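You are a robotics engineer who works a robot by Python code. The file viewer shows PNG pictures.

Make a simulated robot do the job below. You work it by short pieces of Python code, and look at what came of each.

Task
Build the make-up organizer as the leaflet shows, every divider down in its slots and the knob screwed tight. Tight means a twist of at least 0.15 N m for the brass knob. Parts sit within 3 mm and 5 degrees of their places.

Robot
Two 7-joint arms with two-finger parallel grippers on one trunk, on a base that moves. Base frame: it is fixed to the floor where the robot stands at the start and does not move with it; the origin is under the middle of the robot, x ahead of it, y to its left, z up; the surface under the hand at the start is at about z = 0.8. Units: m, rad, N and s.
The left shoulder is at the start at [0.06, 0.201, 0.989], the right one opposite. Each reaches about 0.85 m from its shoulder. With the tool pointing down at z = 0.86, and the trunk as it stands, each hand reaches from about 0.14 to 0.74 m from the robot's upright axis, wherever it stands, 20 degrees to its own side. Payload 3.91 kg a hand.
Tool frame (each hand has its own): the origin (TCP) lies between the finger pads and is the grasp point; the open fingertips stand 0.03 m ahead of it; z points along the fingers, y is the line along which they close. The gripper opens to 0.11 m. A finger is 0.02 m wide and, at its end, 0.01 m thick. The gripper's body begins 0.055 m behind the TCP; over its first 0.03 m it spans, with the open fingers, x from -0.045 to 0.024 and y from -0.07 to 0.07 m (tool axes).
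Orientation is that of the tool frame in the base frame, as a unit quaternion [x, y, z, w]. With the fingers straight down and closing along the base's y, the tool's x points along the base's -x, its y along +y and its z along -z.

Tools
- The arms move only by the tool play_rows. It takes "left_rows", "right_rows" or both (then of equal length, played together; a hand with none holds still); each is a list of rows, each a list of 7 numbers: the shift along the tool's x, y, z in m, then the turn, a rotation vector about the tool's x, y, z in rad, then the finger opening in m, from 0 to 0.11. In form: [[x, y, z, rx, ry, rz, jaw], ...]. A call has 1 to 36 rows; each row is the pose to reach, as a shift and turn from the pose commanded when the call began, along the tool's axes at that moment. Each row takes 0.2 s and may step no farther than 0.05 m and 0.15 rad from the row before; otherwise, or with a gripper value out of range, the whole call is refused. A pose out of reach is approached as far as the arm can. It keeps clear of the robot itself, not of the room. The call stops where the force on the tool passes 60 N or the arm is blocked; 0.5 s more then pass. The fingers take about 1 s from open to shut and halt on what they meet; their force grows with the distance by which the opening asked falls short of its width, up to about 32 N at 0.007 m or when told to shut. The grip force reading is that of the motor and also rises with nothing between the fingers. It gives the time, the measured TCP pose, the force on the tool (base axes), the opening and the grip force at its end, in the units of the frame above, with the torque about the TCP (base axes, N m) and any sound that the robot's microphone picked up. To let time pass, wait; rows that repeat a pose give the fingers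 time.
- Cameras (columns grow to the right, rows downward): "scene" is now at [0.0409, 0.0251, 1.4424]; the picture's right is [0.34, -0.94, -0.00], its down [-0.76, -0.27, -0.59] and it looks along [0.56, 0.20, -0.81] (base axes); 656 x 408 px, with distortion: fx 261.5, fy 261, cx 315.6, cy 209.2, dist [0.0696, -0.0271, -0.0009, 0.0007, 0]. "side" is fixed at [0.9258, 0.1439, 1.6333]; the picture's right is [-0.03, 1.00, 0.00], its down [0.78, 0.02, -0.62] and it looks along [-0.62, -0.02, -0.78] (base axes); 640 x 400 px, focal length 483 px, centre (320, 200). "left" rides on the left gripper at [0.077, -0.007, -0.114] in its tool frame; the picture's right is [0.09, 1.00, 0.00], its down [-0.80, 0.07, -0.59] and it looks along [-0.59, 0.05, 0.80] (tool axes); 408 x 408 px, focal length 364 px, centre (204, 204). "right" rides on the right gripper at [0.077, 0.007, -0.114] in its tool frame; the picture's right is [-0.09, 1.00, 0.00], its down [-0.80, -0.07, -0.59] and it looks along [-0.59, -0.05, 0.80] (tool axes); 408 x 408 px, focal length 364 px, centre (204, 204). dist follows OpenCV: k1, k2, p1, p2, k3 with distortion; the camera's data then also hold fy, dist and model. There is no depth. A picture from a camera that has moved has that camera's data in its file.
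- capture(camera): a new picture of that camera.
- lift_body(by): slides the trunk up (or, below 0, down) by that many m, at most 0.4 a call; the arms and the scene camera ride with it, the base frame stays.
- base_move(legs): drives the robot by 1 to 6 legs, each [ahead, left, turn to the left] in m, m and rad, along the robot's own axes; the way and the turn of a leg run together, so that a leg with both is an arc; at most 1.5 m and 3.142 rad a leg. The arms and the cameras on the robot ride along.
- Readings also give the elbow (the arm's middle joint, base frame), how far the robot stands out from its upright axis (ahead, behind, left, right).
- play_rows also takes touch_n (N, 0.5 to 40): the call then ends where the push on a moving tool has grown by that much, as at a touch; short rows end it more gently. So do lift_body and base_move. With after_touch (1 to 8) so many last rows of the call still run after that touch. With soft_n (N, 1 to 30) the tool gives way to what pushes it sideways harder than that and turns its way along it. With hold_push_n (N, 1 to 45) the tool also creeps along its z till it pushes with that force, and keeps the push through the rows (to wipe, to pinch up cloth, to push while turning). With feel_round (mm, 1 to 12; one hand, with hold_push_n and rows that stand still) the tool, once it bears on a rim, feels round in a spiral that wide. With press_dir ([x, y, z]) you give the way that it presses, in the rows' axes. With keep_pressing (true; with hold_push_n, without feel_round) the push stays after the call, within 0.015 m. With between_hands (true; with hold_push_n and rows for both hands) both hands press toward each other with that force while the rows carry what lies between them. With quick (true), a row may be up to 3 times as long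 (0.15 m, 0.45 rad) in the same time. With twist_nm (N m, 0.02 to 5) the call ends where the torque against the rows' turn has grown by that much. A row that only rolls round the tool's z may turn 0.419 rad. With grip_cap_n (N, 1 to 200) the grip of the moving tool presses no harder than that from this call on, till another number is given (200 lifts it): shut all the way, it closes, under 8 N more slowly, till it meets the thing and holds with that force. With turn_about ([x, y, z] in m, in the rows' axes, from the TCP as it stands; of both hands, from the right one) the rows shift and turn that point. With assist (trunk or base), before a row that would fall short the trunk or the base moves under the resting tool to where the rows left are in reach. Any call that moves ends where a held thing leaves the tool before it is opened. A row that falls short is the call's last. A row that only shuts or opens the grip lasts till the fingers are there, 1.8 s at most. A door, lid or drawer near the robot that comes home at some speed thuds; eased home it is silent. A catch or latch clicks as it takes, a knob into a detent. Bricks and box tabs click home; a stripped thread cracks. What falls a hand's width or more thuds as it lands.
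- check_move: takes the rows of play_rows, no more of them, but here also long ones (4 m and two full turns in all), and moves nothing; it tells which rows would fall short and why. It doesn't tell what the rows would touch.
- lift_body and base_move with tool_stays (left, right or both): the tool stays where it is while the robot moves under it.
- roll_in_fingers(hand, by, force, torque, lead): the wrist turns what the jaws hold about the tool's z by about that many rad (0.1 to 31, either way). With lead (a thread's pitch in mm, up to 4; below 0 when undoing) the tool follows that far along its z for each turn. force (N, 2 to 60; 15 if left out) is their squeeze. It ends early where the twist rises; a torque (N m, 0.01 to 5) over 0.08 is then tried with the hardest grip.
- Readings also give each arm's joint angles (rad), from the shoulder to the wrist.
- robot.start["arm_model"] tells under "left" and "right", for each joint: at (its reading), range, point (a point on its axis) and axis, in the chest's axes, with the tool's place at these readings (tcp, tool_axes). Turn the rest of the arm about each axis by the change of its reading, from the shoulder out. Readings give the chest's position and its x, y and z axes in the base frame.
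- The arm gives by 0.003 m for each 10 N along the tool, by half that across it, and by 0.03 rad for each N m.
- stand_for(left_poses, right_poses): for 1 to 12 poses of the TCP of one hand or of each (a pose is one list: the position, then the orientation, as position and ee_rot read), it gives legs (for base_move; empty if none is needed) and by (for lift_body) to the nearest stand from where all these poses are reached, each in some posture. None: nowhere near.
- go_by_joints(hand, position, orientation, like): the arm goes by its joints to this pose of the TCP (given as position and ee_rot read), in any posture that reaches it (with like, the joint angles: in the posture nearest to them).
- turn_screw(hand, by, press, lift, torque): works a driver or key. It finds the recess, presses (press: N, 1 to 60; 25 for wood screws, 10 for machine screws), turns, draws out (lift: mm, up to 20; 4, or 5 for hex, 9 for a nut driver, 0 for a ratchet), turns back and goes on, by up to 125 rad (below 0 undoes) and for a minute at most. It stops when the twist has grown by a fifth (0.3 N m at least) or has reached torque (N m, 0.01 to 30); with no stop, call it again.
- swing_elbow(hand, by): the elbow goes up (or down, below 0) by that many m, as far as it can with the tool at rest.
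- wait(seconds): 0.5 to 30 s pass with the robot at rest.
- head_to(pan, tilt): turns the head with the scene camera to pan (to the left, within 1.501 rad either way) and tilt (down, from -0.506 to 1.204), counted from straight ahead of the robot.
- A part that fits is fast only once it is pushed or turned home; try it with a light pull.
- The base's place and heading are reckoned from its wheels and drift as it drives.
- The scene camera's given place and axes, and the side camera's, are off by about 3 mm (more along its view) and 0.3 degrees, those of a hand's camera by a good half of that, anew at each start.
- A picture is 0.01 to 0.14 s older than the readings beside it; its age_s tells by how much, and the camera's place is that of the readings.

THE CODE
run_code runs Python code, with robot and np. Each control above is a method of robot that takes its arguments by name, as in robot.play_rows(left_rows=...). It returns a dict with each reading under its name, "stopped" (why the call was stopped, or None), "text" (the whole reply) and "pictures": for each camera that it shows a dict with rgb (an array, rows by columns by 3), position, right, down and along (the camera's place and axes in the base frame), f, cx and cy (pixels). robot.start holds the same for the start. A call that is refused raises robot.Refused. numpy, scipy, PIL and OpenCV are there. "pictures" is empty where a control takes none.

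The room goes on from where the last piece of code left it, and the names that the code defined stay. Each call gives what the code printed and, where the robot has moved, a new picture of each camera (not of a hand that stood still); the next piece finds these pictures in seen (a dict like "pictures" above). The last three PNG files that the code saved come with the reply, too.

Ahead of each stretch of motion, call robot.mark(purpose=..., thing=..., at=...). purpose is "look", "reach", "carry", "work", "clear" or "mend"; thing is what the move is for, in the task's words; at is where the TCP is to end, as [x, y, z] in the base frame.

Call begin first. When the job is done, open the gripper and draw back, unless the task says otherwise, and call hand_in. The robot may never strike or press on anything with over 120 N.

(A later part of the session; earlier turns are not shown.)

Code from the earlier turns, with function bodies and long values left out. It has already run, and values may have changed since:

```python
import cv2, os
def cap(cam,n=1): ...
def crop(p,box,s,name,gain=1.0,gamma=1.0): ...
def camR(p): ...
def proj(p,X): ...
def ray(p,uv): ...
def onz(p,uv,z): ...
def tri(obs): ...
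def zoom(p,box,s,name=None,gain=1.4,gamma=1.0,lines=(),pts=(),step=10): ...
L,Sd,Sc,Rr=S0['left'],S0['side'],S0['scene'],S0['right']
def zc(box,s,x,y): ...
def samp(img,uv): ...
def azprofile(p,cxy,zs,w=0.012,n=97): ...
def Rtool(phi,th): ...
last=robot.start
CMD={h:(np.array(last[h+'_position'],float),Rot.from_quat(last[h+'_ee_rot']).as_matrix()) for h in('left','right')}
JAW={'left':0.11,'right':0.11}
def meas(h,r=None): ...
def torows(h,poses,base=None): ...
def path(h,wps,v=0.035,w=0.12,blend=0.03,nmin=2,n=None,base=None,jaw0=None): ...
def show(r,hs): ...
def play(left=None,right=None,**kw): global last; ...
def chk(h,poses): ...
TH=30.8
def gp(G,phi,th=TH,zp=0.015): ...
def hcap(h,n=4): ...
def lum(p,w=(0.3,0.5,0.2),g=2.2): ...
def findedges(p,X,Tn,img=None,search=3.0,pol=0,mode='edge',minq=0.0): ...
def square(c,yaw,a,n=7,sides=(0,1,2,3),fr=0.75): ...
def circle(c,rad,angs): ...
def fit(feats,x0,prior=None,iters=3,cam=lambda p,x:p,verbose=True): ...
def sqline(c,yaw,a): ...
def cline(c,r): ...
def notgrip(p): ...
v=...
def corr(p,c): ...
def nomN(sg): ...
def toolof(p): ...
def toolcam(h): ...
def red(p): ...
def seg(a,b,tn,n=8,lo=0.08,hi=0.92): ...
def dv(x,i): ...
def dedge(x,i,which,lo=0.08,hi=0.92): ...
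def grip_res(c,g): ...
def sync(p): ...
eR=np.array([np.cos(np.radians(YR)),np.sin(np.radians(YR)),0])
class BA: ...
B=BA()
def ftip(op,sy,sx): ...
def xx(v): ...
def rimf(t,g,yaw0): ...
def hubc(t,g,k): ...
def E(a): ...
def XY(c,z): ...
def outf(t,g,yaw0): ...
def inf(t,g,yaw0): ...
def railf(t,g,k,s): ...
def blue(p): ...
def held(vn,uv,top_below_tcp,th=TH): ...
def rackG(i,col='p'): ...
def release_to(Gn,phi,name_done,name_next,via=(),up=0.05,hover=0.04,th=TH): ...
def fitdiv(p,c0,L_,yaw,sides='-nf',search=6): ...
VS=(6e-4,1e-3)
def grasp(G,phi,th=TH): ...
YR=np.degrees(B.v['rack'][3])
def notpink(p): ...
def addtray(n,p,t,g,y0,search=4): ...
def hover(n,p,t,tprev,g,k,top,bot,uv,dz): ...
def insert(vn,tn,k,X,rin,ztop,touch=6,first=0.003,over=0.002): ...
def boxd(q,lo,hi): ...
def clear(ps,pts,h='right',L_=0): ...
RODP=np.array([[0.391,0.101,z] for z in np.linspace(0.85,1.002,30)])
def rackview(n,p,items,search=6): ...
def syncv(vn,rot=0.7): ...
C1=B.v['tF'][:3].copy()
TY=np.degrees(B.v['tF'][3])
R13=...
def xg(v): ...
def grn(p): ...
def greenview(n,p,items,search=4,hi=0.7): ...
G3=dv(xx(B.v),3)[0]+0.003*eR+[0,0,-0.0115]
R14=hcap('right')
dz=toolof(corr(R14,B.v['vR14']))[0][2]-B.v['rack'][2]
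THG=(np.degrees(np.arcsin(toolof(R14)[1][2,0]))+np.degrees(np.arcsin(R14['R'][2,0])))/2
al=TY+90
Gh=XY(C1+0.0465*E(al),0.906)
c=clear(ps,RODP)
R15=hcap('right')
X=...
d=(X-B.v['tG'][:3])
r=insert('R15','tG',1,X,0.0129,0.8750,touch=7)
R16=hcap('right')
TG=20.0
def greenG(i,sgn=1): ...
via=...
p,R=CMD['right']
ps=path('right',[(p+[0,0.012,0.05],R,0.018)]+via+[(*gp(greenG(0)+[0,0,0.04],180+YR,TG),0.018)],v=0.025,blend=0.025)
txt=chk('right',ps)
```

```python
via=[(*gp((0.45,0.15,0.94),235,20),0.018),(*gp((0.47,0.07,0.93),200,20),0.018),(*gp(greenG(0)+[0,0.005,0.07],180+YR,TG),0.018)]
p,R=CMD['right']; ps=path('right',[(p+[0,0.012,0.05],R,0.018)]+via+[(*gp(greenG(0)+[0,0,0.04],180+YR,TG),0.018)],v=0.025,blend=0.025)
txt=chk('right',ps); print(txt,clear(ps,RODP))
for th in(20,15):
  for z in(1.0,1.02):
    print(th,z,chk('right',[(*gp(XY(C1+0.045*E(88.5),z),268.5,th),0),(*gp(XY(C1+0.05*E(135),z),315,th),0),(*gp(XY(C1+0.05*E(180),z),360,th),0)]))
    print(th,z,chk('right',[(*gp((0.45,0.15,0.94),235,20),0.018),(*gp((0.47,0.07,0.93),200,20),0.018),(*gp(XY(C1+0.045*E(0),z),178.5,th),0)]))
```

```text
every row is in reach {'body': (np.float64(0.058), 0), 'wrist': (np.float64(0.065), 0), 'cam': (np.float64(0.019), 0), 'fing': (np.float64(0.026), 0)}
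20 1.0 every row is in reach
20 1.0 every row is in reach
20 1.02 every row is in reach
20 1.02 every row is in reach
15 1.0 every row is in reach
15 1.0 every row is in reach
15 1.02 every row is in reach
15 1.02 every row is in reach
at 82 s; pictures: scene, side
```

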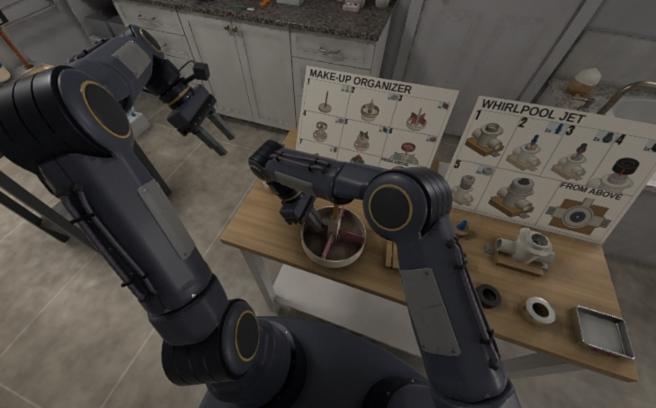

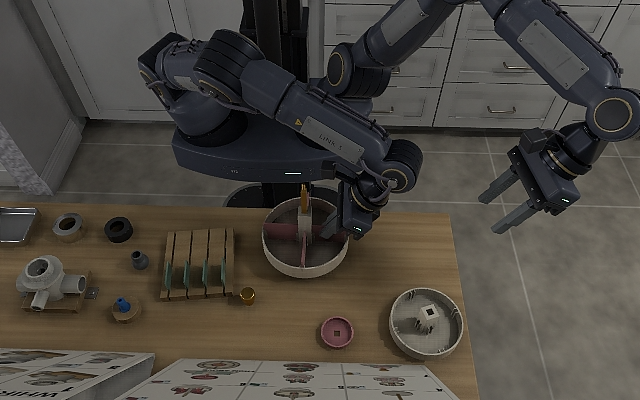

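```python
r=release_to(greenG(0),180+YR,'fourth pink divider','first green divider',via=via,th=TG)
R17=hcap('right'); Sd9=cap('side',3)
L6=hcap('left')
B.view('L6',L6,'CL',VS)
B.par('small',[0.0625,-0.03,0.01185],[0.005,0.01,1e-4]); B.par('sA',[0.5555,0.3255,0.859,np.radians(19.5)])
B.edge('L',lambda v:square(v['sA'][:3],v['sA'][3],v['small'][2]),pol=-1,search=3,sig=0.6)
for n in('L','L1','L6'): B.edge(n,rimf('sA','small',19.5),mode='ridge',search=4,mask=notgrip(B.views[n][0]),sig=0.6,img=cv2.GaussianBlur(lum(B.views[n][0]),(0,0),1.0))
B.run(); B.run(); B.report(['CL','small','sA'],['L','L1','L6'])
v=B.v; zoom(B.cam('L6'),(20,0,190,130),7,'a.png',lines=[sqline(v['sA'][:3],v['sA'][3],0.012),cline(v['sA'][:3]+[0,0,v['small'][1]],v['small'][0])])
zoom(Sd9,(255,175,355,285),9,'c.png')
```

```text
t 82.8 stopped: None []
right [0.3915 0.1515 0.8789] err mm [-0.6 -1.1  0.5] rot err deg [-0.    0.14 -0.04] F [0.1, 0.0, 0.0] T [0.0, 0.01, -0.02] open 0.0178 grip 0.1 q [-0.798, 1.274, 0.3, 1.007, -0.703, 1.738, -0.33]
chest [0.0027, 0.0013, 0.9894] [0.0002, -0.0006, -0.003]
21
t 87.3 stopped: None []
right [ 0.4801 -0.049   0.8961] err mm [-0.4 -0.5  0.2] rot err deg [ 0.   -0.15  0.48] F [0.4, 0.0, 0.5] T [-0.03, 0.0, 0.02] open 0.0178 grip 0.0 q [-0.274, 0.89, 0.157, 1.272, -0.326, 1.477, 0.452]
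chest [0.0023, 0.0006, 0.9884] [0.0002, -0.0006, -0.003]
CL [-1.18  0.23  2.13 -3.08  1.54 -0.76] +- [0.22 0.31 0.57 0.81 0.81 1.43]
small [ 62.32 -32.13  11.89] +- [0.22 0.41 0.08]
sA [554.93 325.56 860.15 349.59] +- [ 0.75  0.48  1.22 23.01]
L 45:0.06/0.12 26:0.03/0.64 28:-0.07/0.07 54:0.02/0.13
L1 30:-0.04/0.47 28:-0.01/0.44 18:0.01/0.14
L6 40:-0.03/0.17
at 87 s; pictures: scene, right, side, a.png, c.png
```

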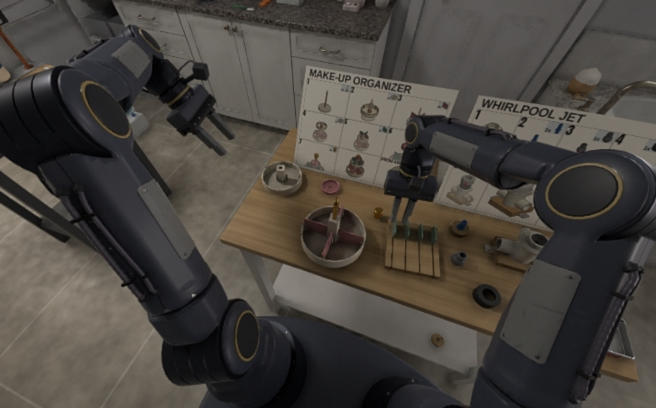

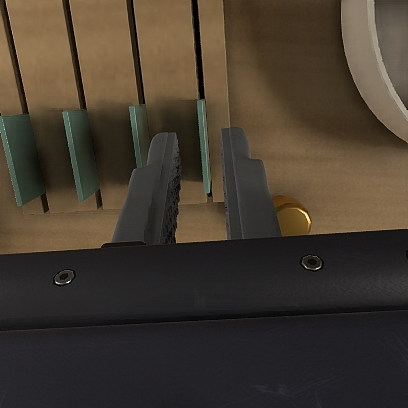

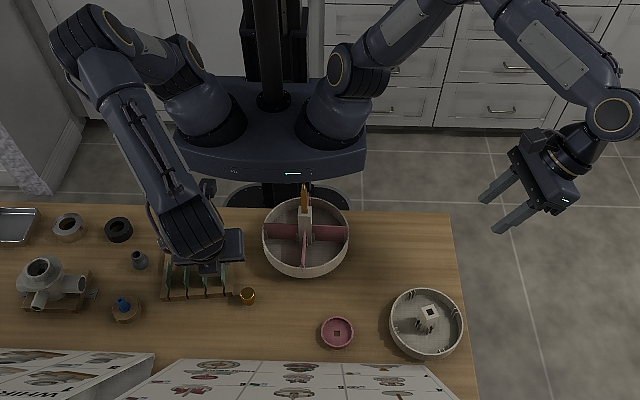

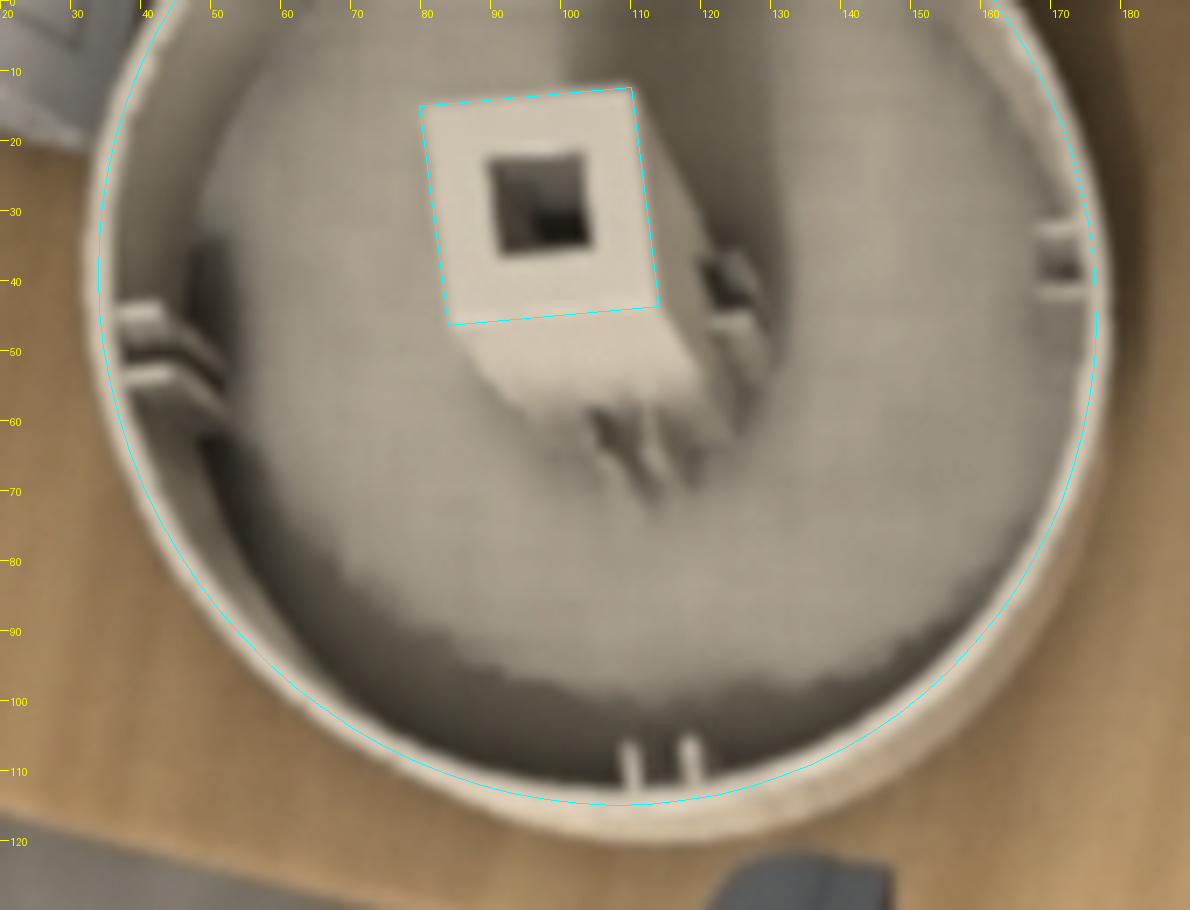

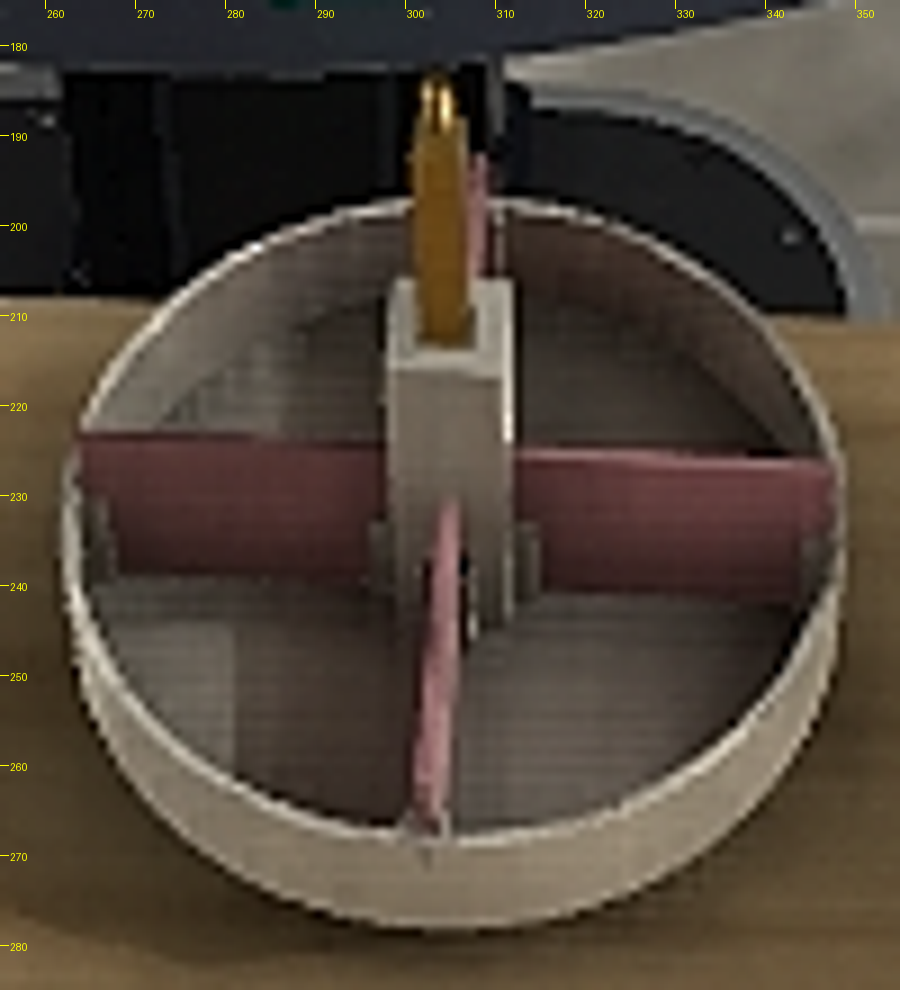

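```python
syncv('L6')
G2=B.v['sA'][:3]+[0,0,-0.009]; p,R=gp(G2,290)
robot.mark(purpose='reach',thing='small tray',at=list(map(float,p)))
ps=path('left',[(p+[0,0,0.06],R,0.048),(p,R,0.045)],v=0.022,blend=0.025)
r=play(left=ps+[(p,R,0.0)])
L7=hcap('left')
zoom(L7,(0,0,408,300),3,'a.png',step=20)
```

```text
sync [ 0.7 -0.2  0.6] [-0.16  0.05 -0.27]
t 91.3 stopped: None []
left [0.5527 0.3327 0.8638] err mm [ 0.4 -0.1 -0.2] rot err deg [-0.1   0.08 -0.34] F [0.4, -0.2, -0.3] T [0.06, -0.01, 0.0] open 0.0237 grip 31.5 q [0.281, 0.691, -0.211, 1.332, 0.405, 1.072, 1.26]
chest [0.0025, 0.0004, 0.9884] [0.0002, -0.0006, -0.003]
at 91 s; pictures: scene, left, side, a.png
```

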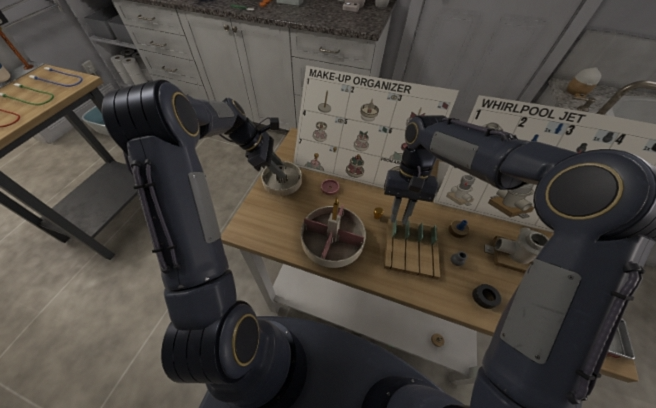

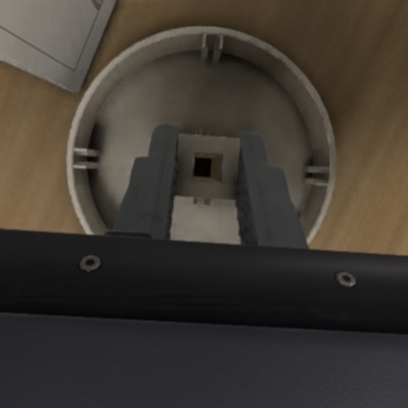

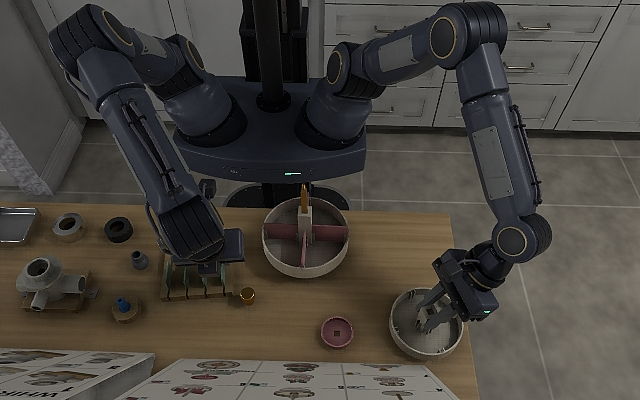

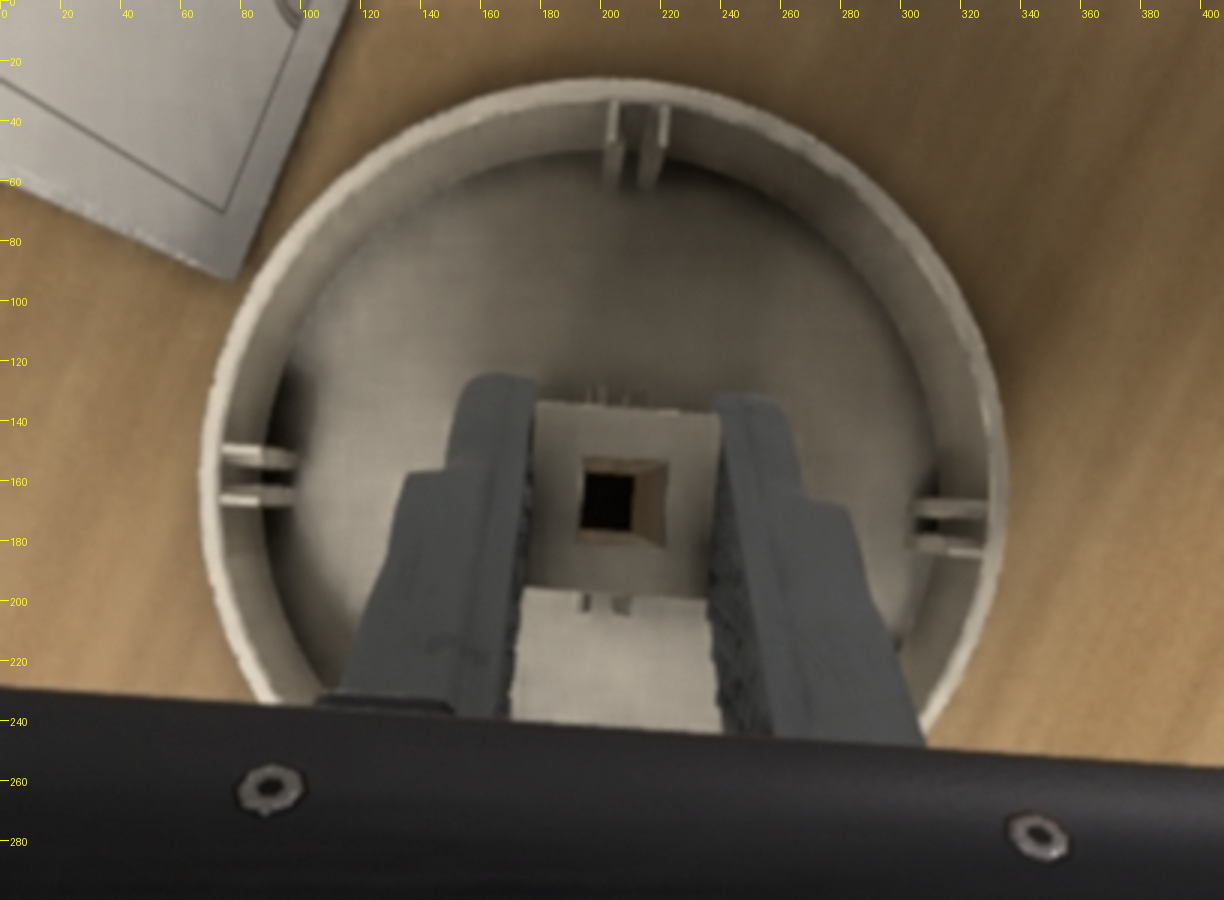

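```python
ROD=np.array([0.3905,0.1015]); PH=268.4
robot.mark(purpose='carry',thing='small tray',at=list(map(float,gp((*ROD,0.970),PH)[0])))
ps=path('left',[(*gp(G2+[-0.005,0,0.06],290),0),(*gp((0.49,0.24,1.08),280),0),(*gp((*ROD,1.09),PH),0),(*gp((*ROD,1.062),PH),0)],v=0.028,blend=0.025)
txt=chk('left',ps); print(len(ps),txt); assert 'every row' in txt
r=play(left=ps)
L8=hcap('left',6)
zoom(L8,(165,120,255,210),11,'a.png',gain=1.8)
zoom(L7,(165,120,255,210),11,'b.png',gain=1.8)
```

```text
19 every row is in reach
t 96.1 stopped: None []
left [0.3912 0.1085 1.0734] err mm [ 0.5 -0.7 -1.5] rot err deg [-0.3  -0.19 -0.03] F [-0.3, 0.6, -0.6] T [0.02, -0.01, -0.01] open 0.0237 grip 32.4 q [-0.265, 0.119, -0.035, 1.731, 0.201, 1.264, 1.716]
chest [0.0017, 0.0002, 0.9875] [0.0002, -0.0006, -0.003]
at 96 s; pictures: scene, left, side, a.png, b.png
```

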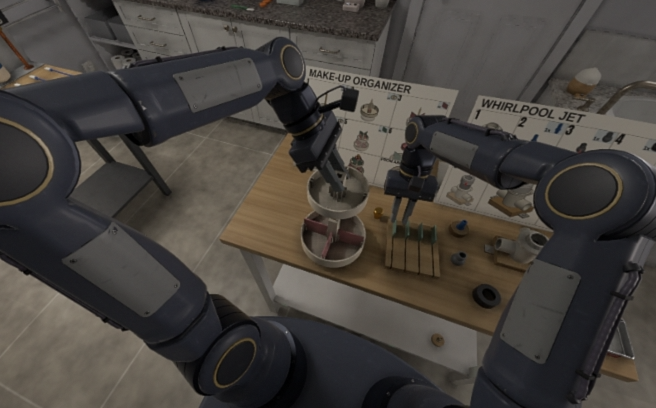

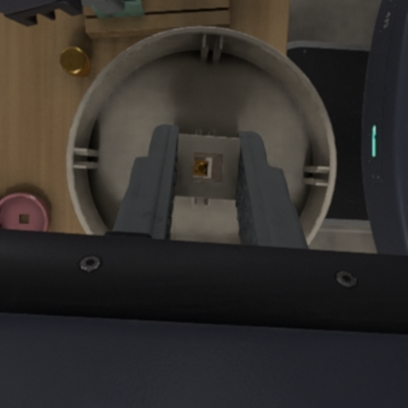

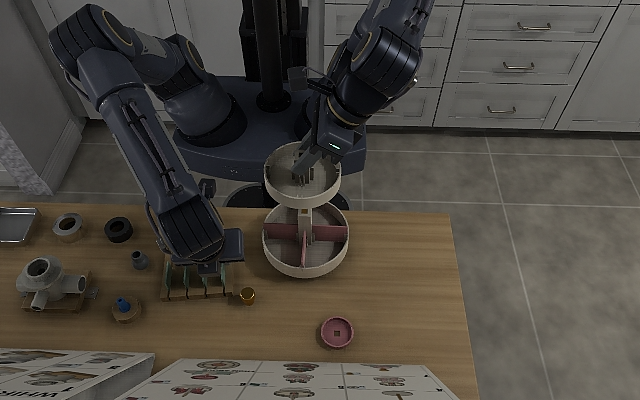

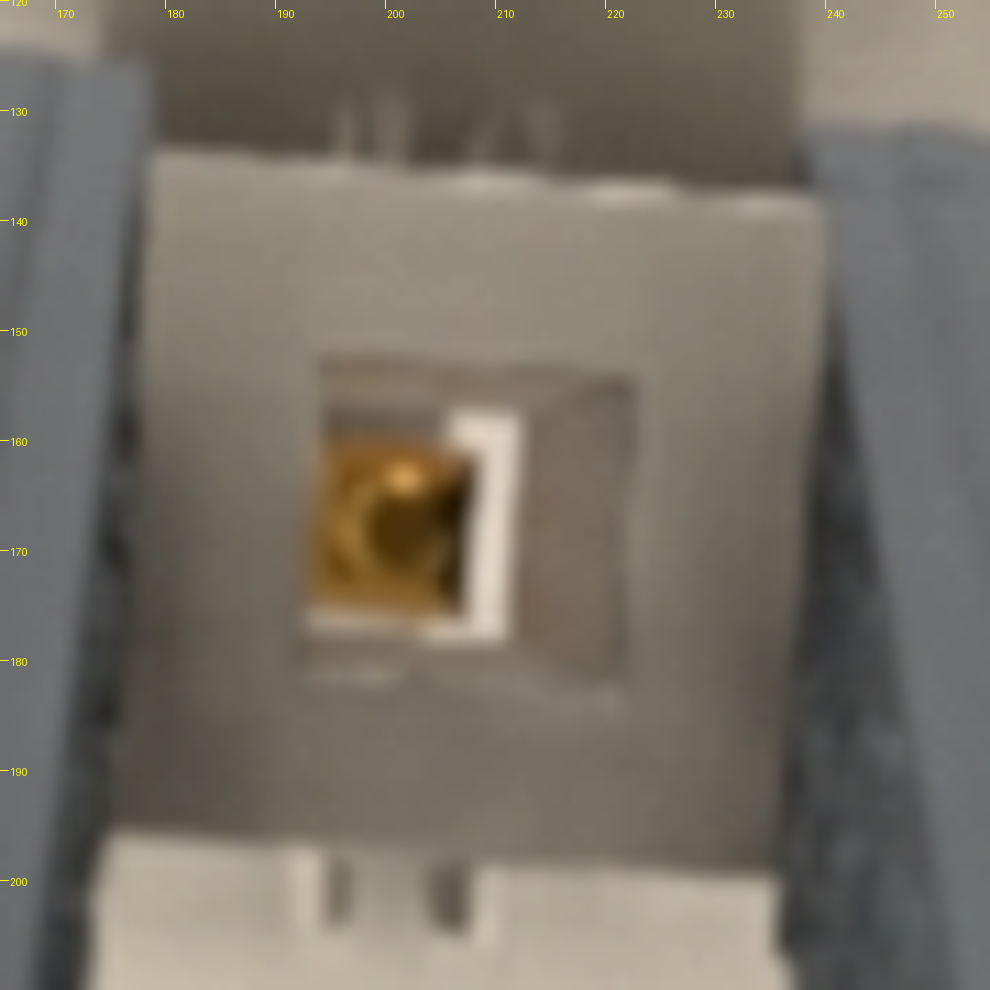

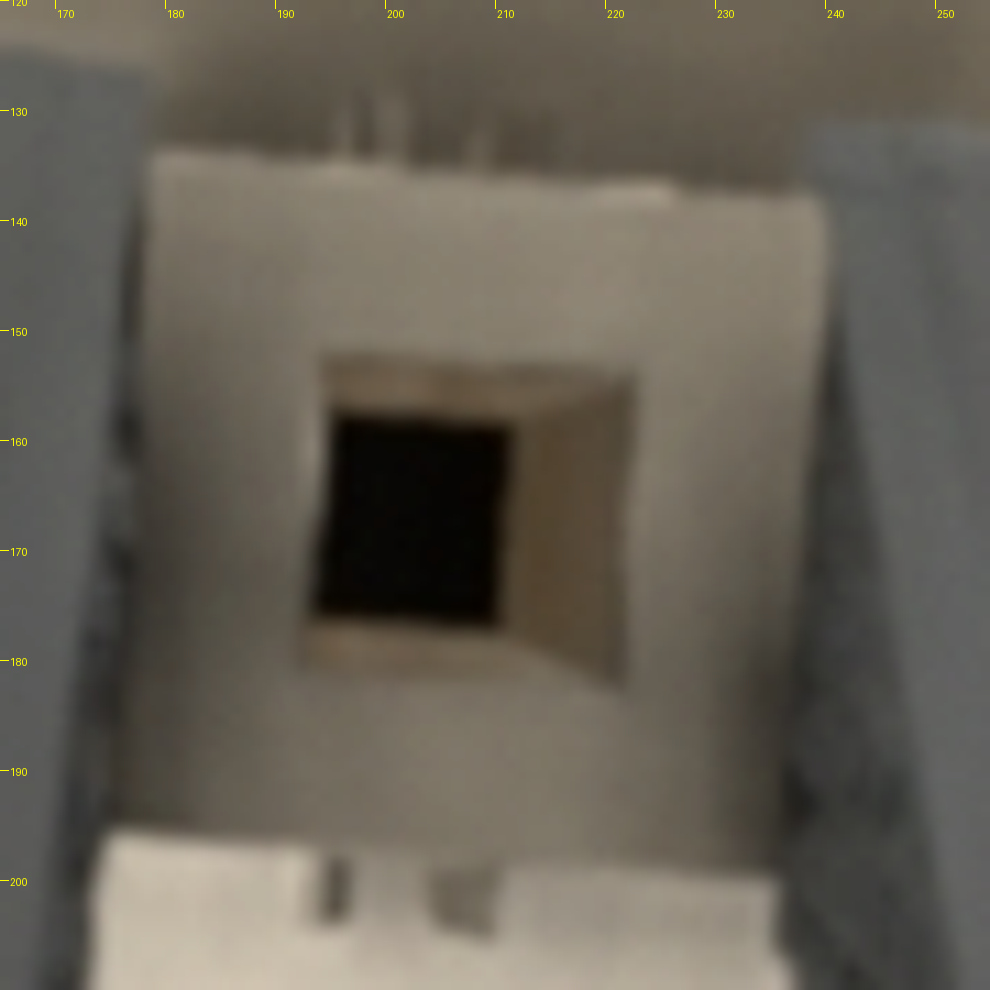

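```python
q=corr(L8,B.v['CL']); a=onz(q,(201.3,167.3),1.010); b=onz(q,(200.2,167.9),0.981); print(a,b,(b-a)*1000)
A2=ROD+(b-a)[:2]
ps=path('left',[(*gp((*A2,1.055),PH),0),(*gp((*A2,0.967),PH),0)],v=0.005,blend=0)
r=play(left=ps,touch_n=5)
L9=hcap('left',4); print(toolof(L9)[0]-toolof(L7)[0])
zoom(L9,(0,0,408,300),3,'a.png',step=20)
```

```text
[0.39189372 0.10086941 1.01      ] [0.3915444  0.10124274 0.981     ] [ -0.34931984   0.37332796 -29.        ]
t 101.0 stopped: stopped in row 22 (left hand): the force on the tool changed by as much as was asked; the commanded pose now lies on the row's line, as far along as the tool got []
left [0.3913 0.1094 0.9847] err mm [ 0.9 -0.2  4.8] rot err deg [-0.3  -0.19 -0.03] F [-0.1, 0.2, -0.8] T [-0.02, 0.01, 0.02] open 0.0237 grip 32.0 q [-0.201, 0.204, -0.066, 1.922, 0.241, 1.012, 1.552]
chest [0.0017, 0.0002, 0.9875] [0.0002, -0.0006, -0.003]
CMD resynced
[-0.16086064 -0.22306478  0.1195634 ]
at 101 s; pictures: scene, left, side, a.png
```

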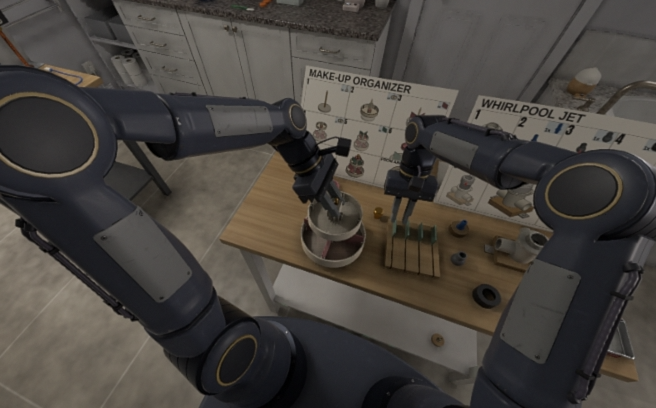

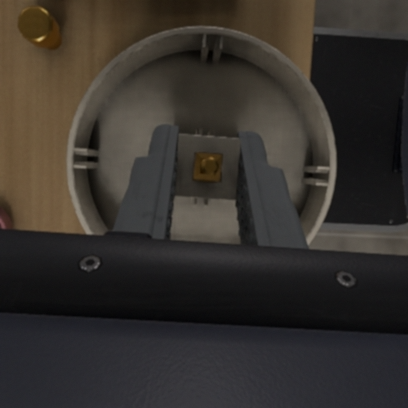

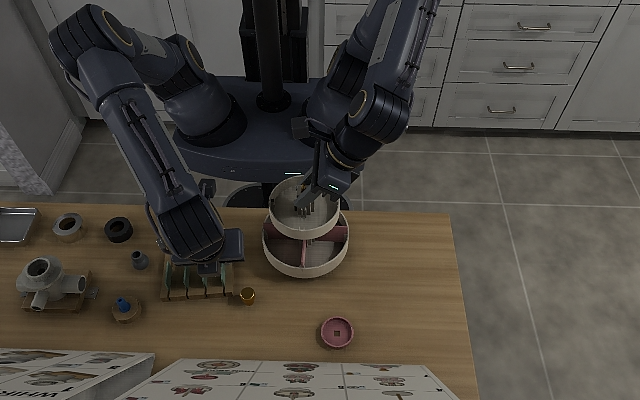

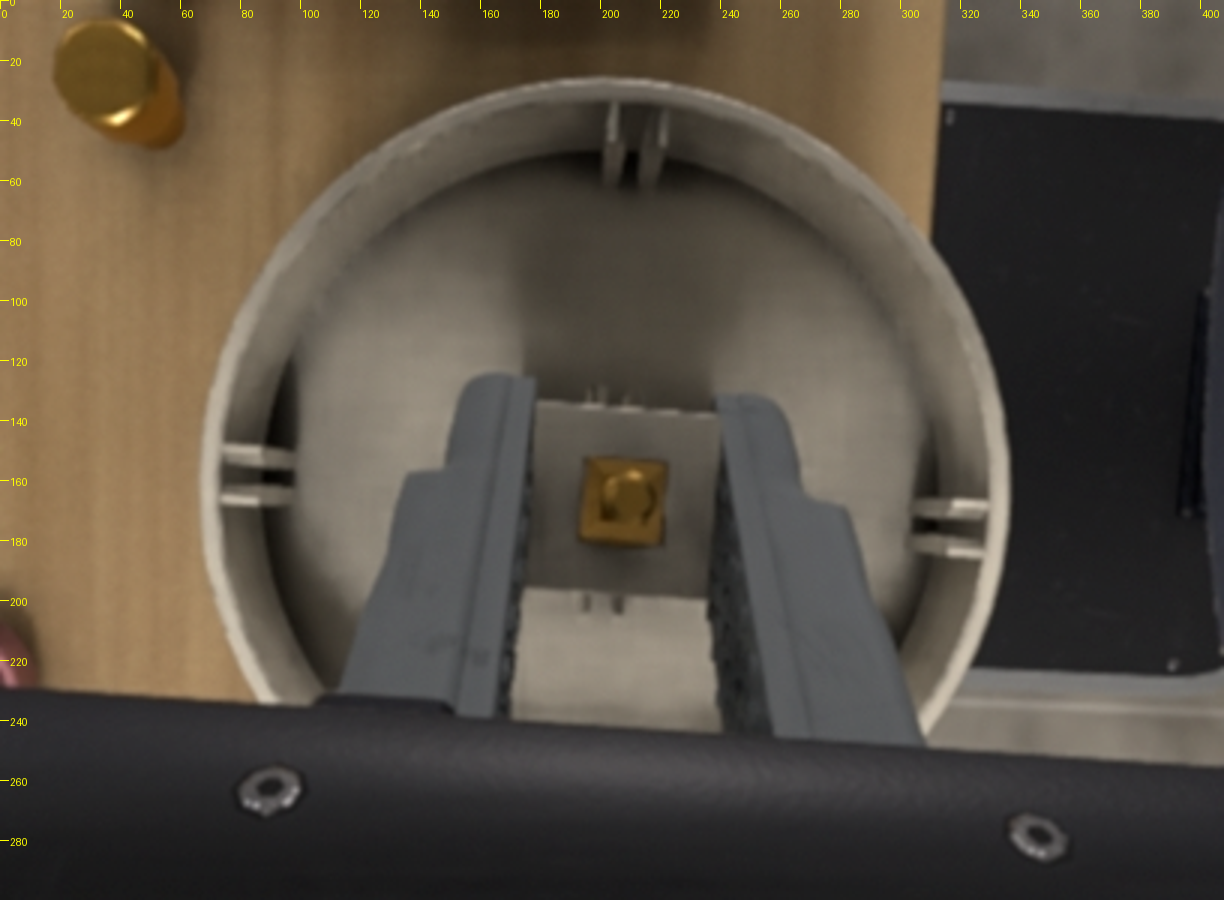

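```python
p,R=CMD['left']
PARK=np.array([0.48,0.39,1.04])
robot.mark(purpose='clear',thing='small tray',at=list(map(float,PARK)))
JAW['left']=0.05
ps=[(p,R,0.05)]+path('left',[(p+[0,0.045,0.05],R,0.05),(PARK,Rtool(PH,TH),0.08)])
r=play(left=ps)
B.view('L7',L7,'CL',VS); B.view('L9',L9,'CL',VS)
B.par('small2',[0.0609,0.0637,-0.056,0.0039],[0.003,0.003,0.005,0.001])
B.par('sB',B.v['sA'].copy()); B.par('sC',[0.3912,0.1013,0.9797,np.radians(-1.6)])
B.X.append(lambda v:(v['sA']-v['sB'])/[1e-3,1e-3,1e-4,0.03])
for n,t in(('L7','sB'),('L9','sC')):
    for k,uv in[(3,(178.7,133.4)),(2,(240.3,137.9)),(1,(235.6,199.7)),(0,(174.7,195.6))]: B.point(n,hubc(t,'small',k),uv,0.6)
    addtray(n,B.views[n][0],t,'small',np.degrees(B.v[t][3]))
greenview('R17',R17,[(0,'-nf'),(1,'n'),(2,'-nf'),(3,'f')],4)
B.run(); B.report(['CL','CR','small','small2','sC','rack','green','vR17'],['L7','L9','R17'])
zoom(B.cam('R17'),(0,80,330,250),4,'a.png',pts=[dv(xg(B.v),i)[0]+s*0.0236*eR for i in range(4) for s in(-1,1)])
```

```text
t 104.6 stopped: None []
left [0.4802 0.3902 1.0388] err mm [ 0.2  0.2 -1.2] rot err deg [ 0.21  0.11 -0.11] F [-0.1, -1.0, -0.7] T [0.01, -0.01, 0.0] open 0.0797 grip 0.0 q [0.272, 0.473, -0.278, 1.068, 0.278, 1.716, 1.044]
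chest [0.002, 0.0007, 0.9875] [0.0002, -0.0006, -0.003]
Traceback (most recent call last):
  File "code44", line 14, in <module>
    addtray(n,B.views[n][0],t,'small',np.degrees(B.v[t][3]))
    ~~~~~~~^^^^^^^^^^^^^^^^^^^^^^^^^^^^^^^^^^^^^^^^^^^^^^^^^
  File "code30", line 8, in addtray
    B.solve(2)
    ~~~~~~~^^^
  File "code22", line 34, in solve
    B=s.blocks()
  File "code22", line 25, in blocks
    m,n,ok=f['ob']
    ^^^^^^
TypeError: cannot unpack non-iterable NoneType object
at 105 s; pictures: scene, left, side
```

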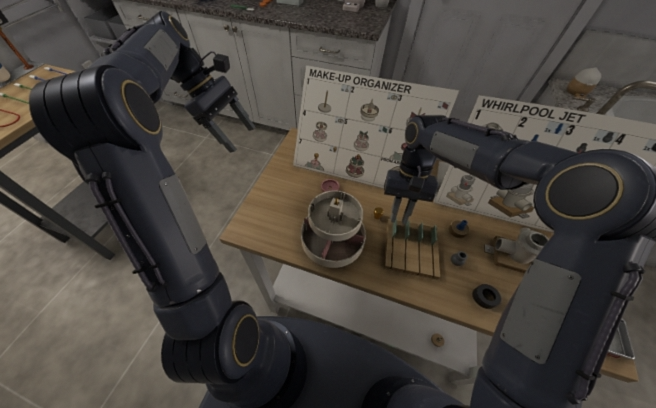

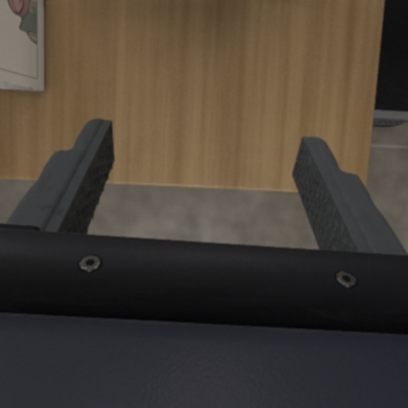

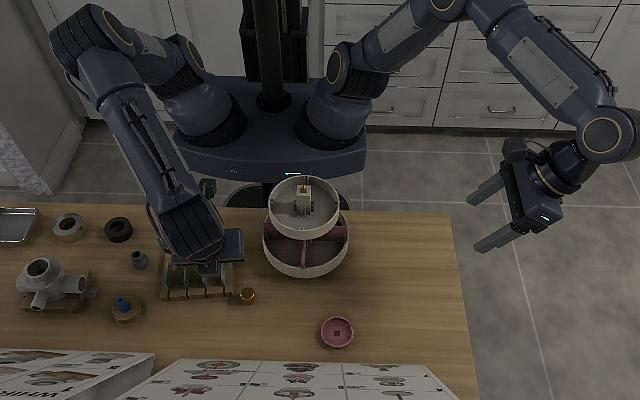

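```python
B.detect(new=True)
addtray('L9',L9,'sC','small',-1.6)
R17=hcap('right')
greenview('R17',R17,[(0,'-nf'),(1,'n'),(2,'-nf'),(3,'f')],4)
B.run(); B.report(['CL','CR','small','small2','sC','rack','green','vR17'],['L7','L9','R17'])
zoom(B.cam('R17'),(0,80,330,250),4,'a.png',pts=[dv(xg(B.v),i)[0]+s*0.0236*eR for i in range(4) for s in(-1,1)])
```

```text
CL [-1.2   0.22  2.07 -3.25  1.61 -0.55] +- [0.22 0.31 0.56 0.75 0.74 1.41]
CR [ 1.57  0.32 -0.47  0.63  0.75  0.26] +- [0.17 0.26 0.55 0.99 0.61 1.03]
small [ 62.33 -32.1   11.84] +- [0.17 0.38 0.06]
small2 [ 60.78  63.49 -56.     3.89] +- [0.19 0.19 4.98 0.05]
sC [391.26 101.   980.08 -25.06] +- [0.65 0.68 0.98 2.11]
rack [399.18 -58.12 857.46 118.5   33.81] +- [0.21 0.24 0.75 1.15 0.1 ]
green [ 73.81 -12.78  47.14] +- [0.23 0.29 0.17]
vR17 [-0.03 -0.23 -0.27  0.15 -0.3   1.03] +- [0.29 0.3  0.35 0.96 0.95 0.85]
L7 37:0.09/0.24 46:-0.04/0.24 30:-0.03/0.55 3:-0.16/0.05 3:-0.14/0.05 3:0.13/0.05 3:0.18/0.09 3:0.07/0.05 3:-0.01/0.09 [0.  0.3] [0.4 0.6] [0.  0.4] [-0.   0.3]
L9 40:-0.12/0.45 46:0.05/0.28 15:-0.03/0.58 3:-0.36/0.08 3:-0.34/0.08 3:0.28/0.00 3:0.33/0.05 3:0.11/0.14 3:0.06/0.19 [-0.3 -0.1] [0.1 0.2] [-0.2  0.1] [-0.4 -0. ]
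R17 8:-0.01/0.17 3:-1.27/0.05 3:-0.06/0.00 3:0.28/0.05 8:0.01/0.09 3:0.23/0.00 3:0.58/0.05 3:-0.37/0.12
at 105 s; pictures: a.png
```

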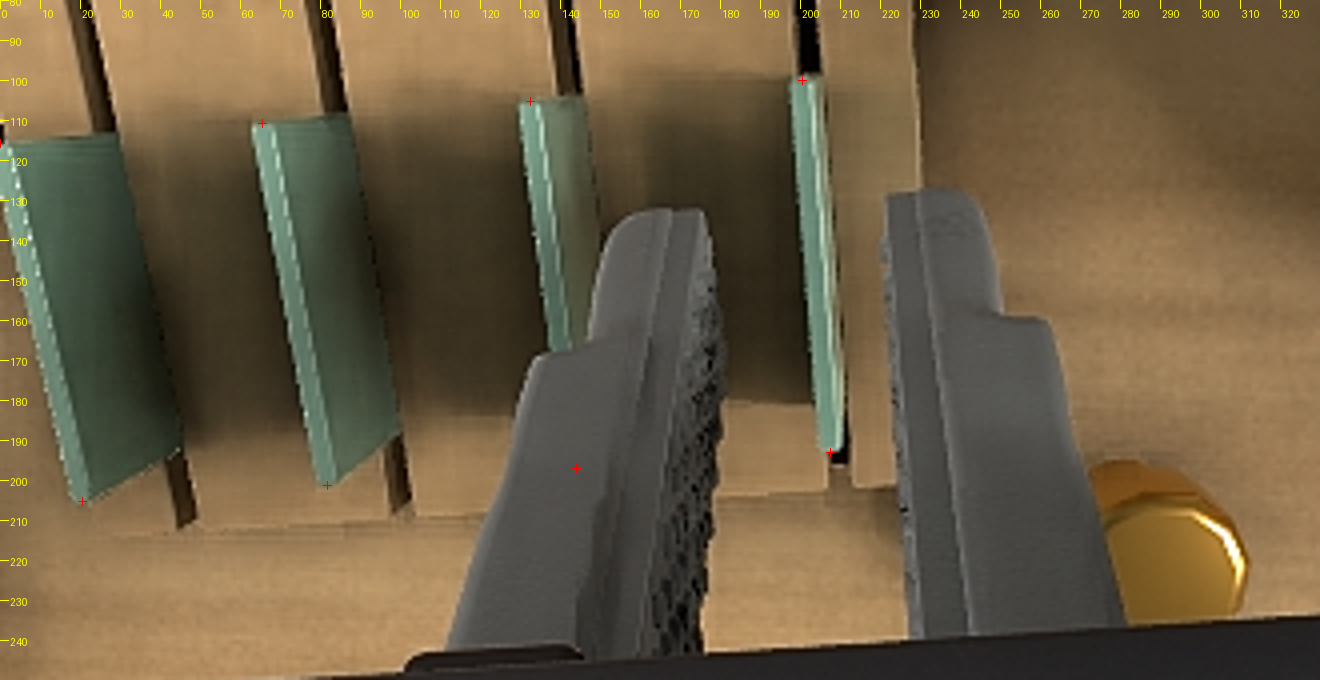

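```python
YR=np.degrees(B.v['rack'][3])
robot.mark(purpose='reach',thing='first green divider',at=list(map(float,gp(greenG(0),180+YR,TG)[0])))
syncv('R17'); grasp(greenG(0),180+YR,TG)
R18=hcap('right'); greenview('R18',R18,[(1,'-n'),(2,'-nf')],5,0.6); B.run(); B.report(['green','vR18'],['R18'])
def after_grasp(n):
    global dz,THG
    p=B.views[n][0]; dz=toolof(corr(p,B.v['v'+n]))[0][2]-xg(B.v)[8]
    THG=(np.degrees(np.arcsin(toolof(p)[1][2,0]))+np.degrees(np.arcsin(p['R'][2,0])))/2; print('tcp above top',dz,'tilt',THG)
    assert 0.001<last['right_opening']<0.004
after_grasp('R18')
C2=B.v['sC'][:3].copy(); SY=np.degrees(B.v['sC'][3])
OBS=np.r_[RODP,circle(XY(C2,0.948),0.0636,range(0,360,10))[0][:,0],circle(XY(C2,0.92),0.0636,range(0,360,10))[0][:,0],np.array(sqline(C2,0,0.012)),circle(XY(C2,0.876),0.085,range(0,360,10))[0][:,0]]
def divclear(ps,pts):
    m=(9,0)
    for i,(p,R,j) in enumerate(ps):
        Rl=R@Rtool(0,TG).T; G=p+0.015*R[:,2]
        m=min(m,(round(boxd((pts-G)@Rl,[-0.021,-0.002,-0.037],[0.027,0.002,0.003]),4),i))
    return m
def carry_green(k,name,via,extra=np.zeros((0,3))):
    al=SY+90*k; Gh=XY(C2+0.042*E(al),0.994); p,R=CMD['right']
    ps=path('right',[(p+[0,0,0.06],R,0)]+via+[(*gp(Gh+0.003*E(al)+[0,0,0.024],al+180,TG),0),(*gp(Gh,al+180,TG),0)],v=0.026,w=0.135,blend=0.02)
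    pts=np.r_[OBS,extra]; c=clear(ps,pts); txt=chk('right',ps); dc=divclear(ps[:-4],pts); print(len(ps),txt,c,dc)
    assert min(v[0] for v in c.values())>0.008 and 'every row' in txt and len(ps)<=36 and dc[0]>0.012
    robot.mark(purpose='carry',thing=name,at=list(map(float,gp(XY(C2+0.0395*E(al),0.96),al+180,TG)[0])))
    play(right=ps); P=hcap('right')
    zoom(P,(0,0,408,300),3,'a.png',step=20); zoom(P,(140,0,260,140),8,'b.png'); return P
R19=carry_green(3,'first green divider',[(*gp((0.42,-0.01,1.01),115,TG),0)])
zoom(R18,(170,75,240,170),11,'c.png')
```

```text
sync [ 0.4 -0.9 -0.4] [ 0.  -0.2  0.4]
shift [ -0.3   1.  -39.8]
t 106.4 stopped: None []
right [ 0.4816 -0.0476  0.8559] err mm [1.1 0.8 0.1] rot err deg [-0.12 -0.04  0.45] F [0.2, 0.0, -0.5] T [0.0, 0.02, 0.01] open 0.0018 grip 31.6 q [-0.26, 0.951, 0.143, 1.299, -0.34, 1.391, 0.452]
chest [0.002, 0.0007, 0.9875] [0.0002, -0.0006, -0.003]
green [ 73.77 -12.63  47.13] +- [0.22 0.28 0.16]
vR18 [-0.97 -0.64  0.95  0.19 -0.16  0.58] +- [0.27 0.27 0.36 0.97 0.96 0.95]
R18 8:0.18/0.19 3:-0.23/0.05 8:-0.13/0.11 3:0.27/0.14 3:-0.02/0.08
tcp above top 0.010567314084972801 tilt 19.944522732101653
18 every row is in reach {'body': (np.float64(0.046), 2), 'wrist': (np.float64(0.068), 0), 'cam': (np.float64(0.075), 0), 'fing': (np.float64(0.014), 18)} (np.float64(0.0282), 13)
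t 110.5 stopped: None []
right [0.3873 0.0539 1.009 ] err mm [-2.8  0.   0.9] rot err deg [ 0.2  -0.28  0.23] F [-0.2, 0.3, 0.6] T [0.01, -0.02, 0.03] open 0.0017 grip 31.9 q [-0.709, 0.44, -0.077, 1.702, 0.033, 0.99, 2.21]
chest [0.0014, 0.0007, 0.9876] [0.0002, -0.0006, -0.003]
at 110 s; pictures: scene, right, side, a.png, b.png, c.png
```

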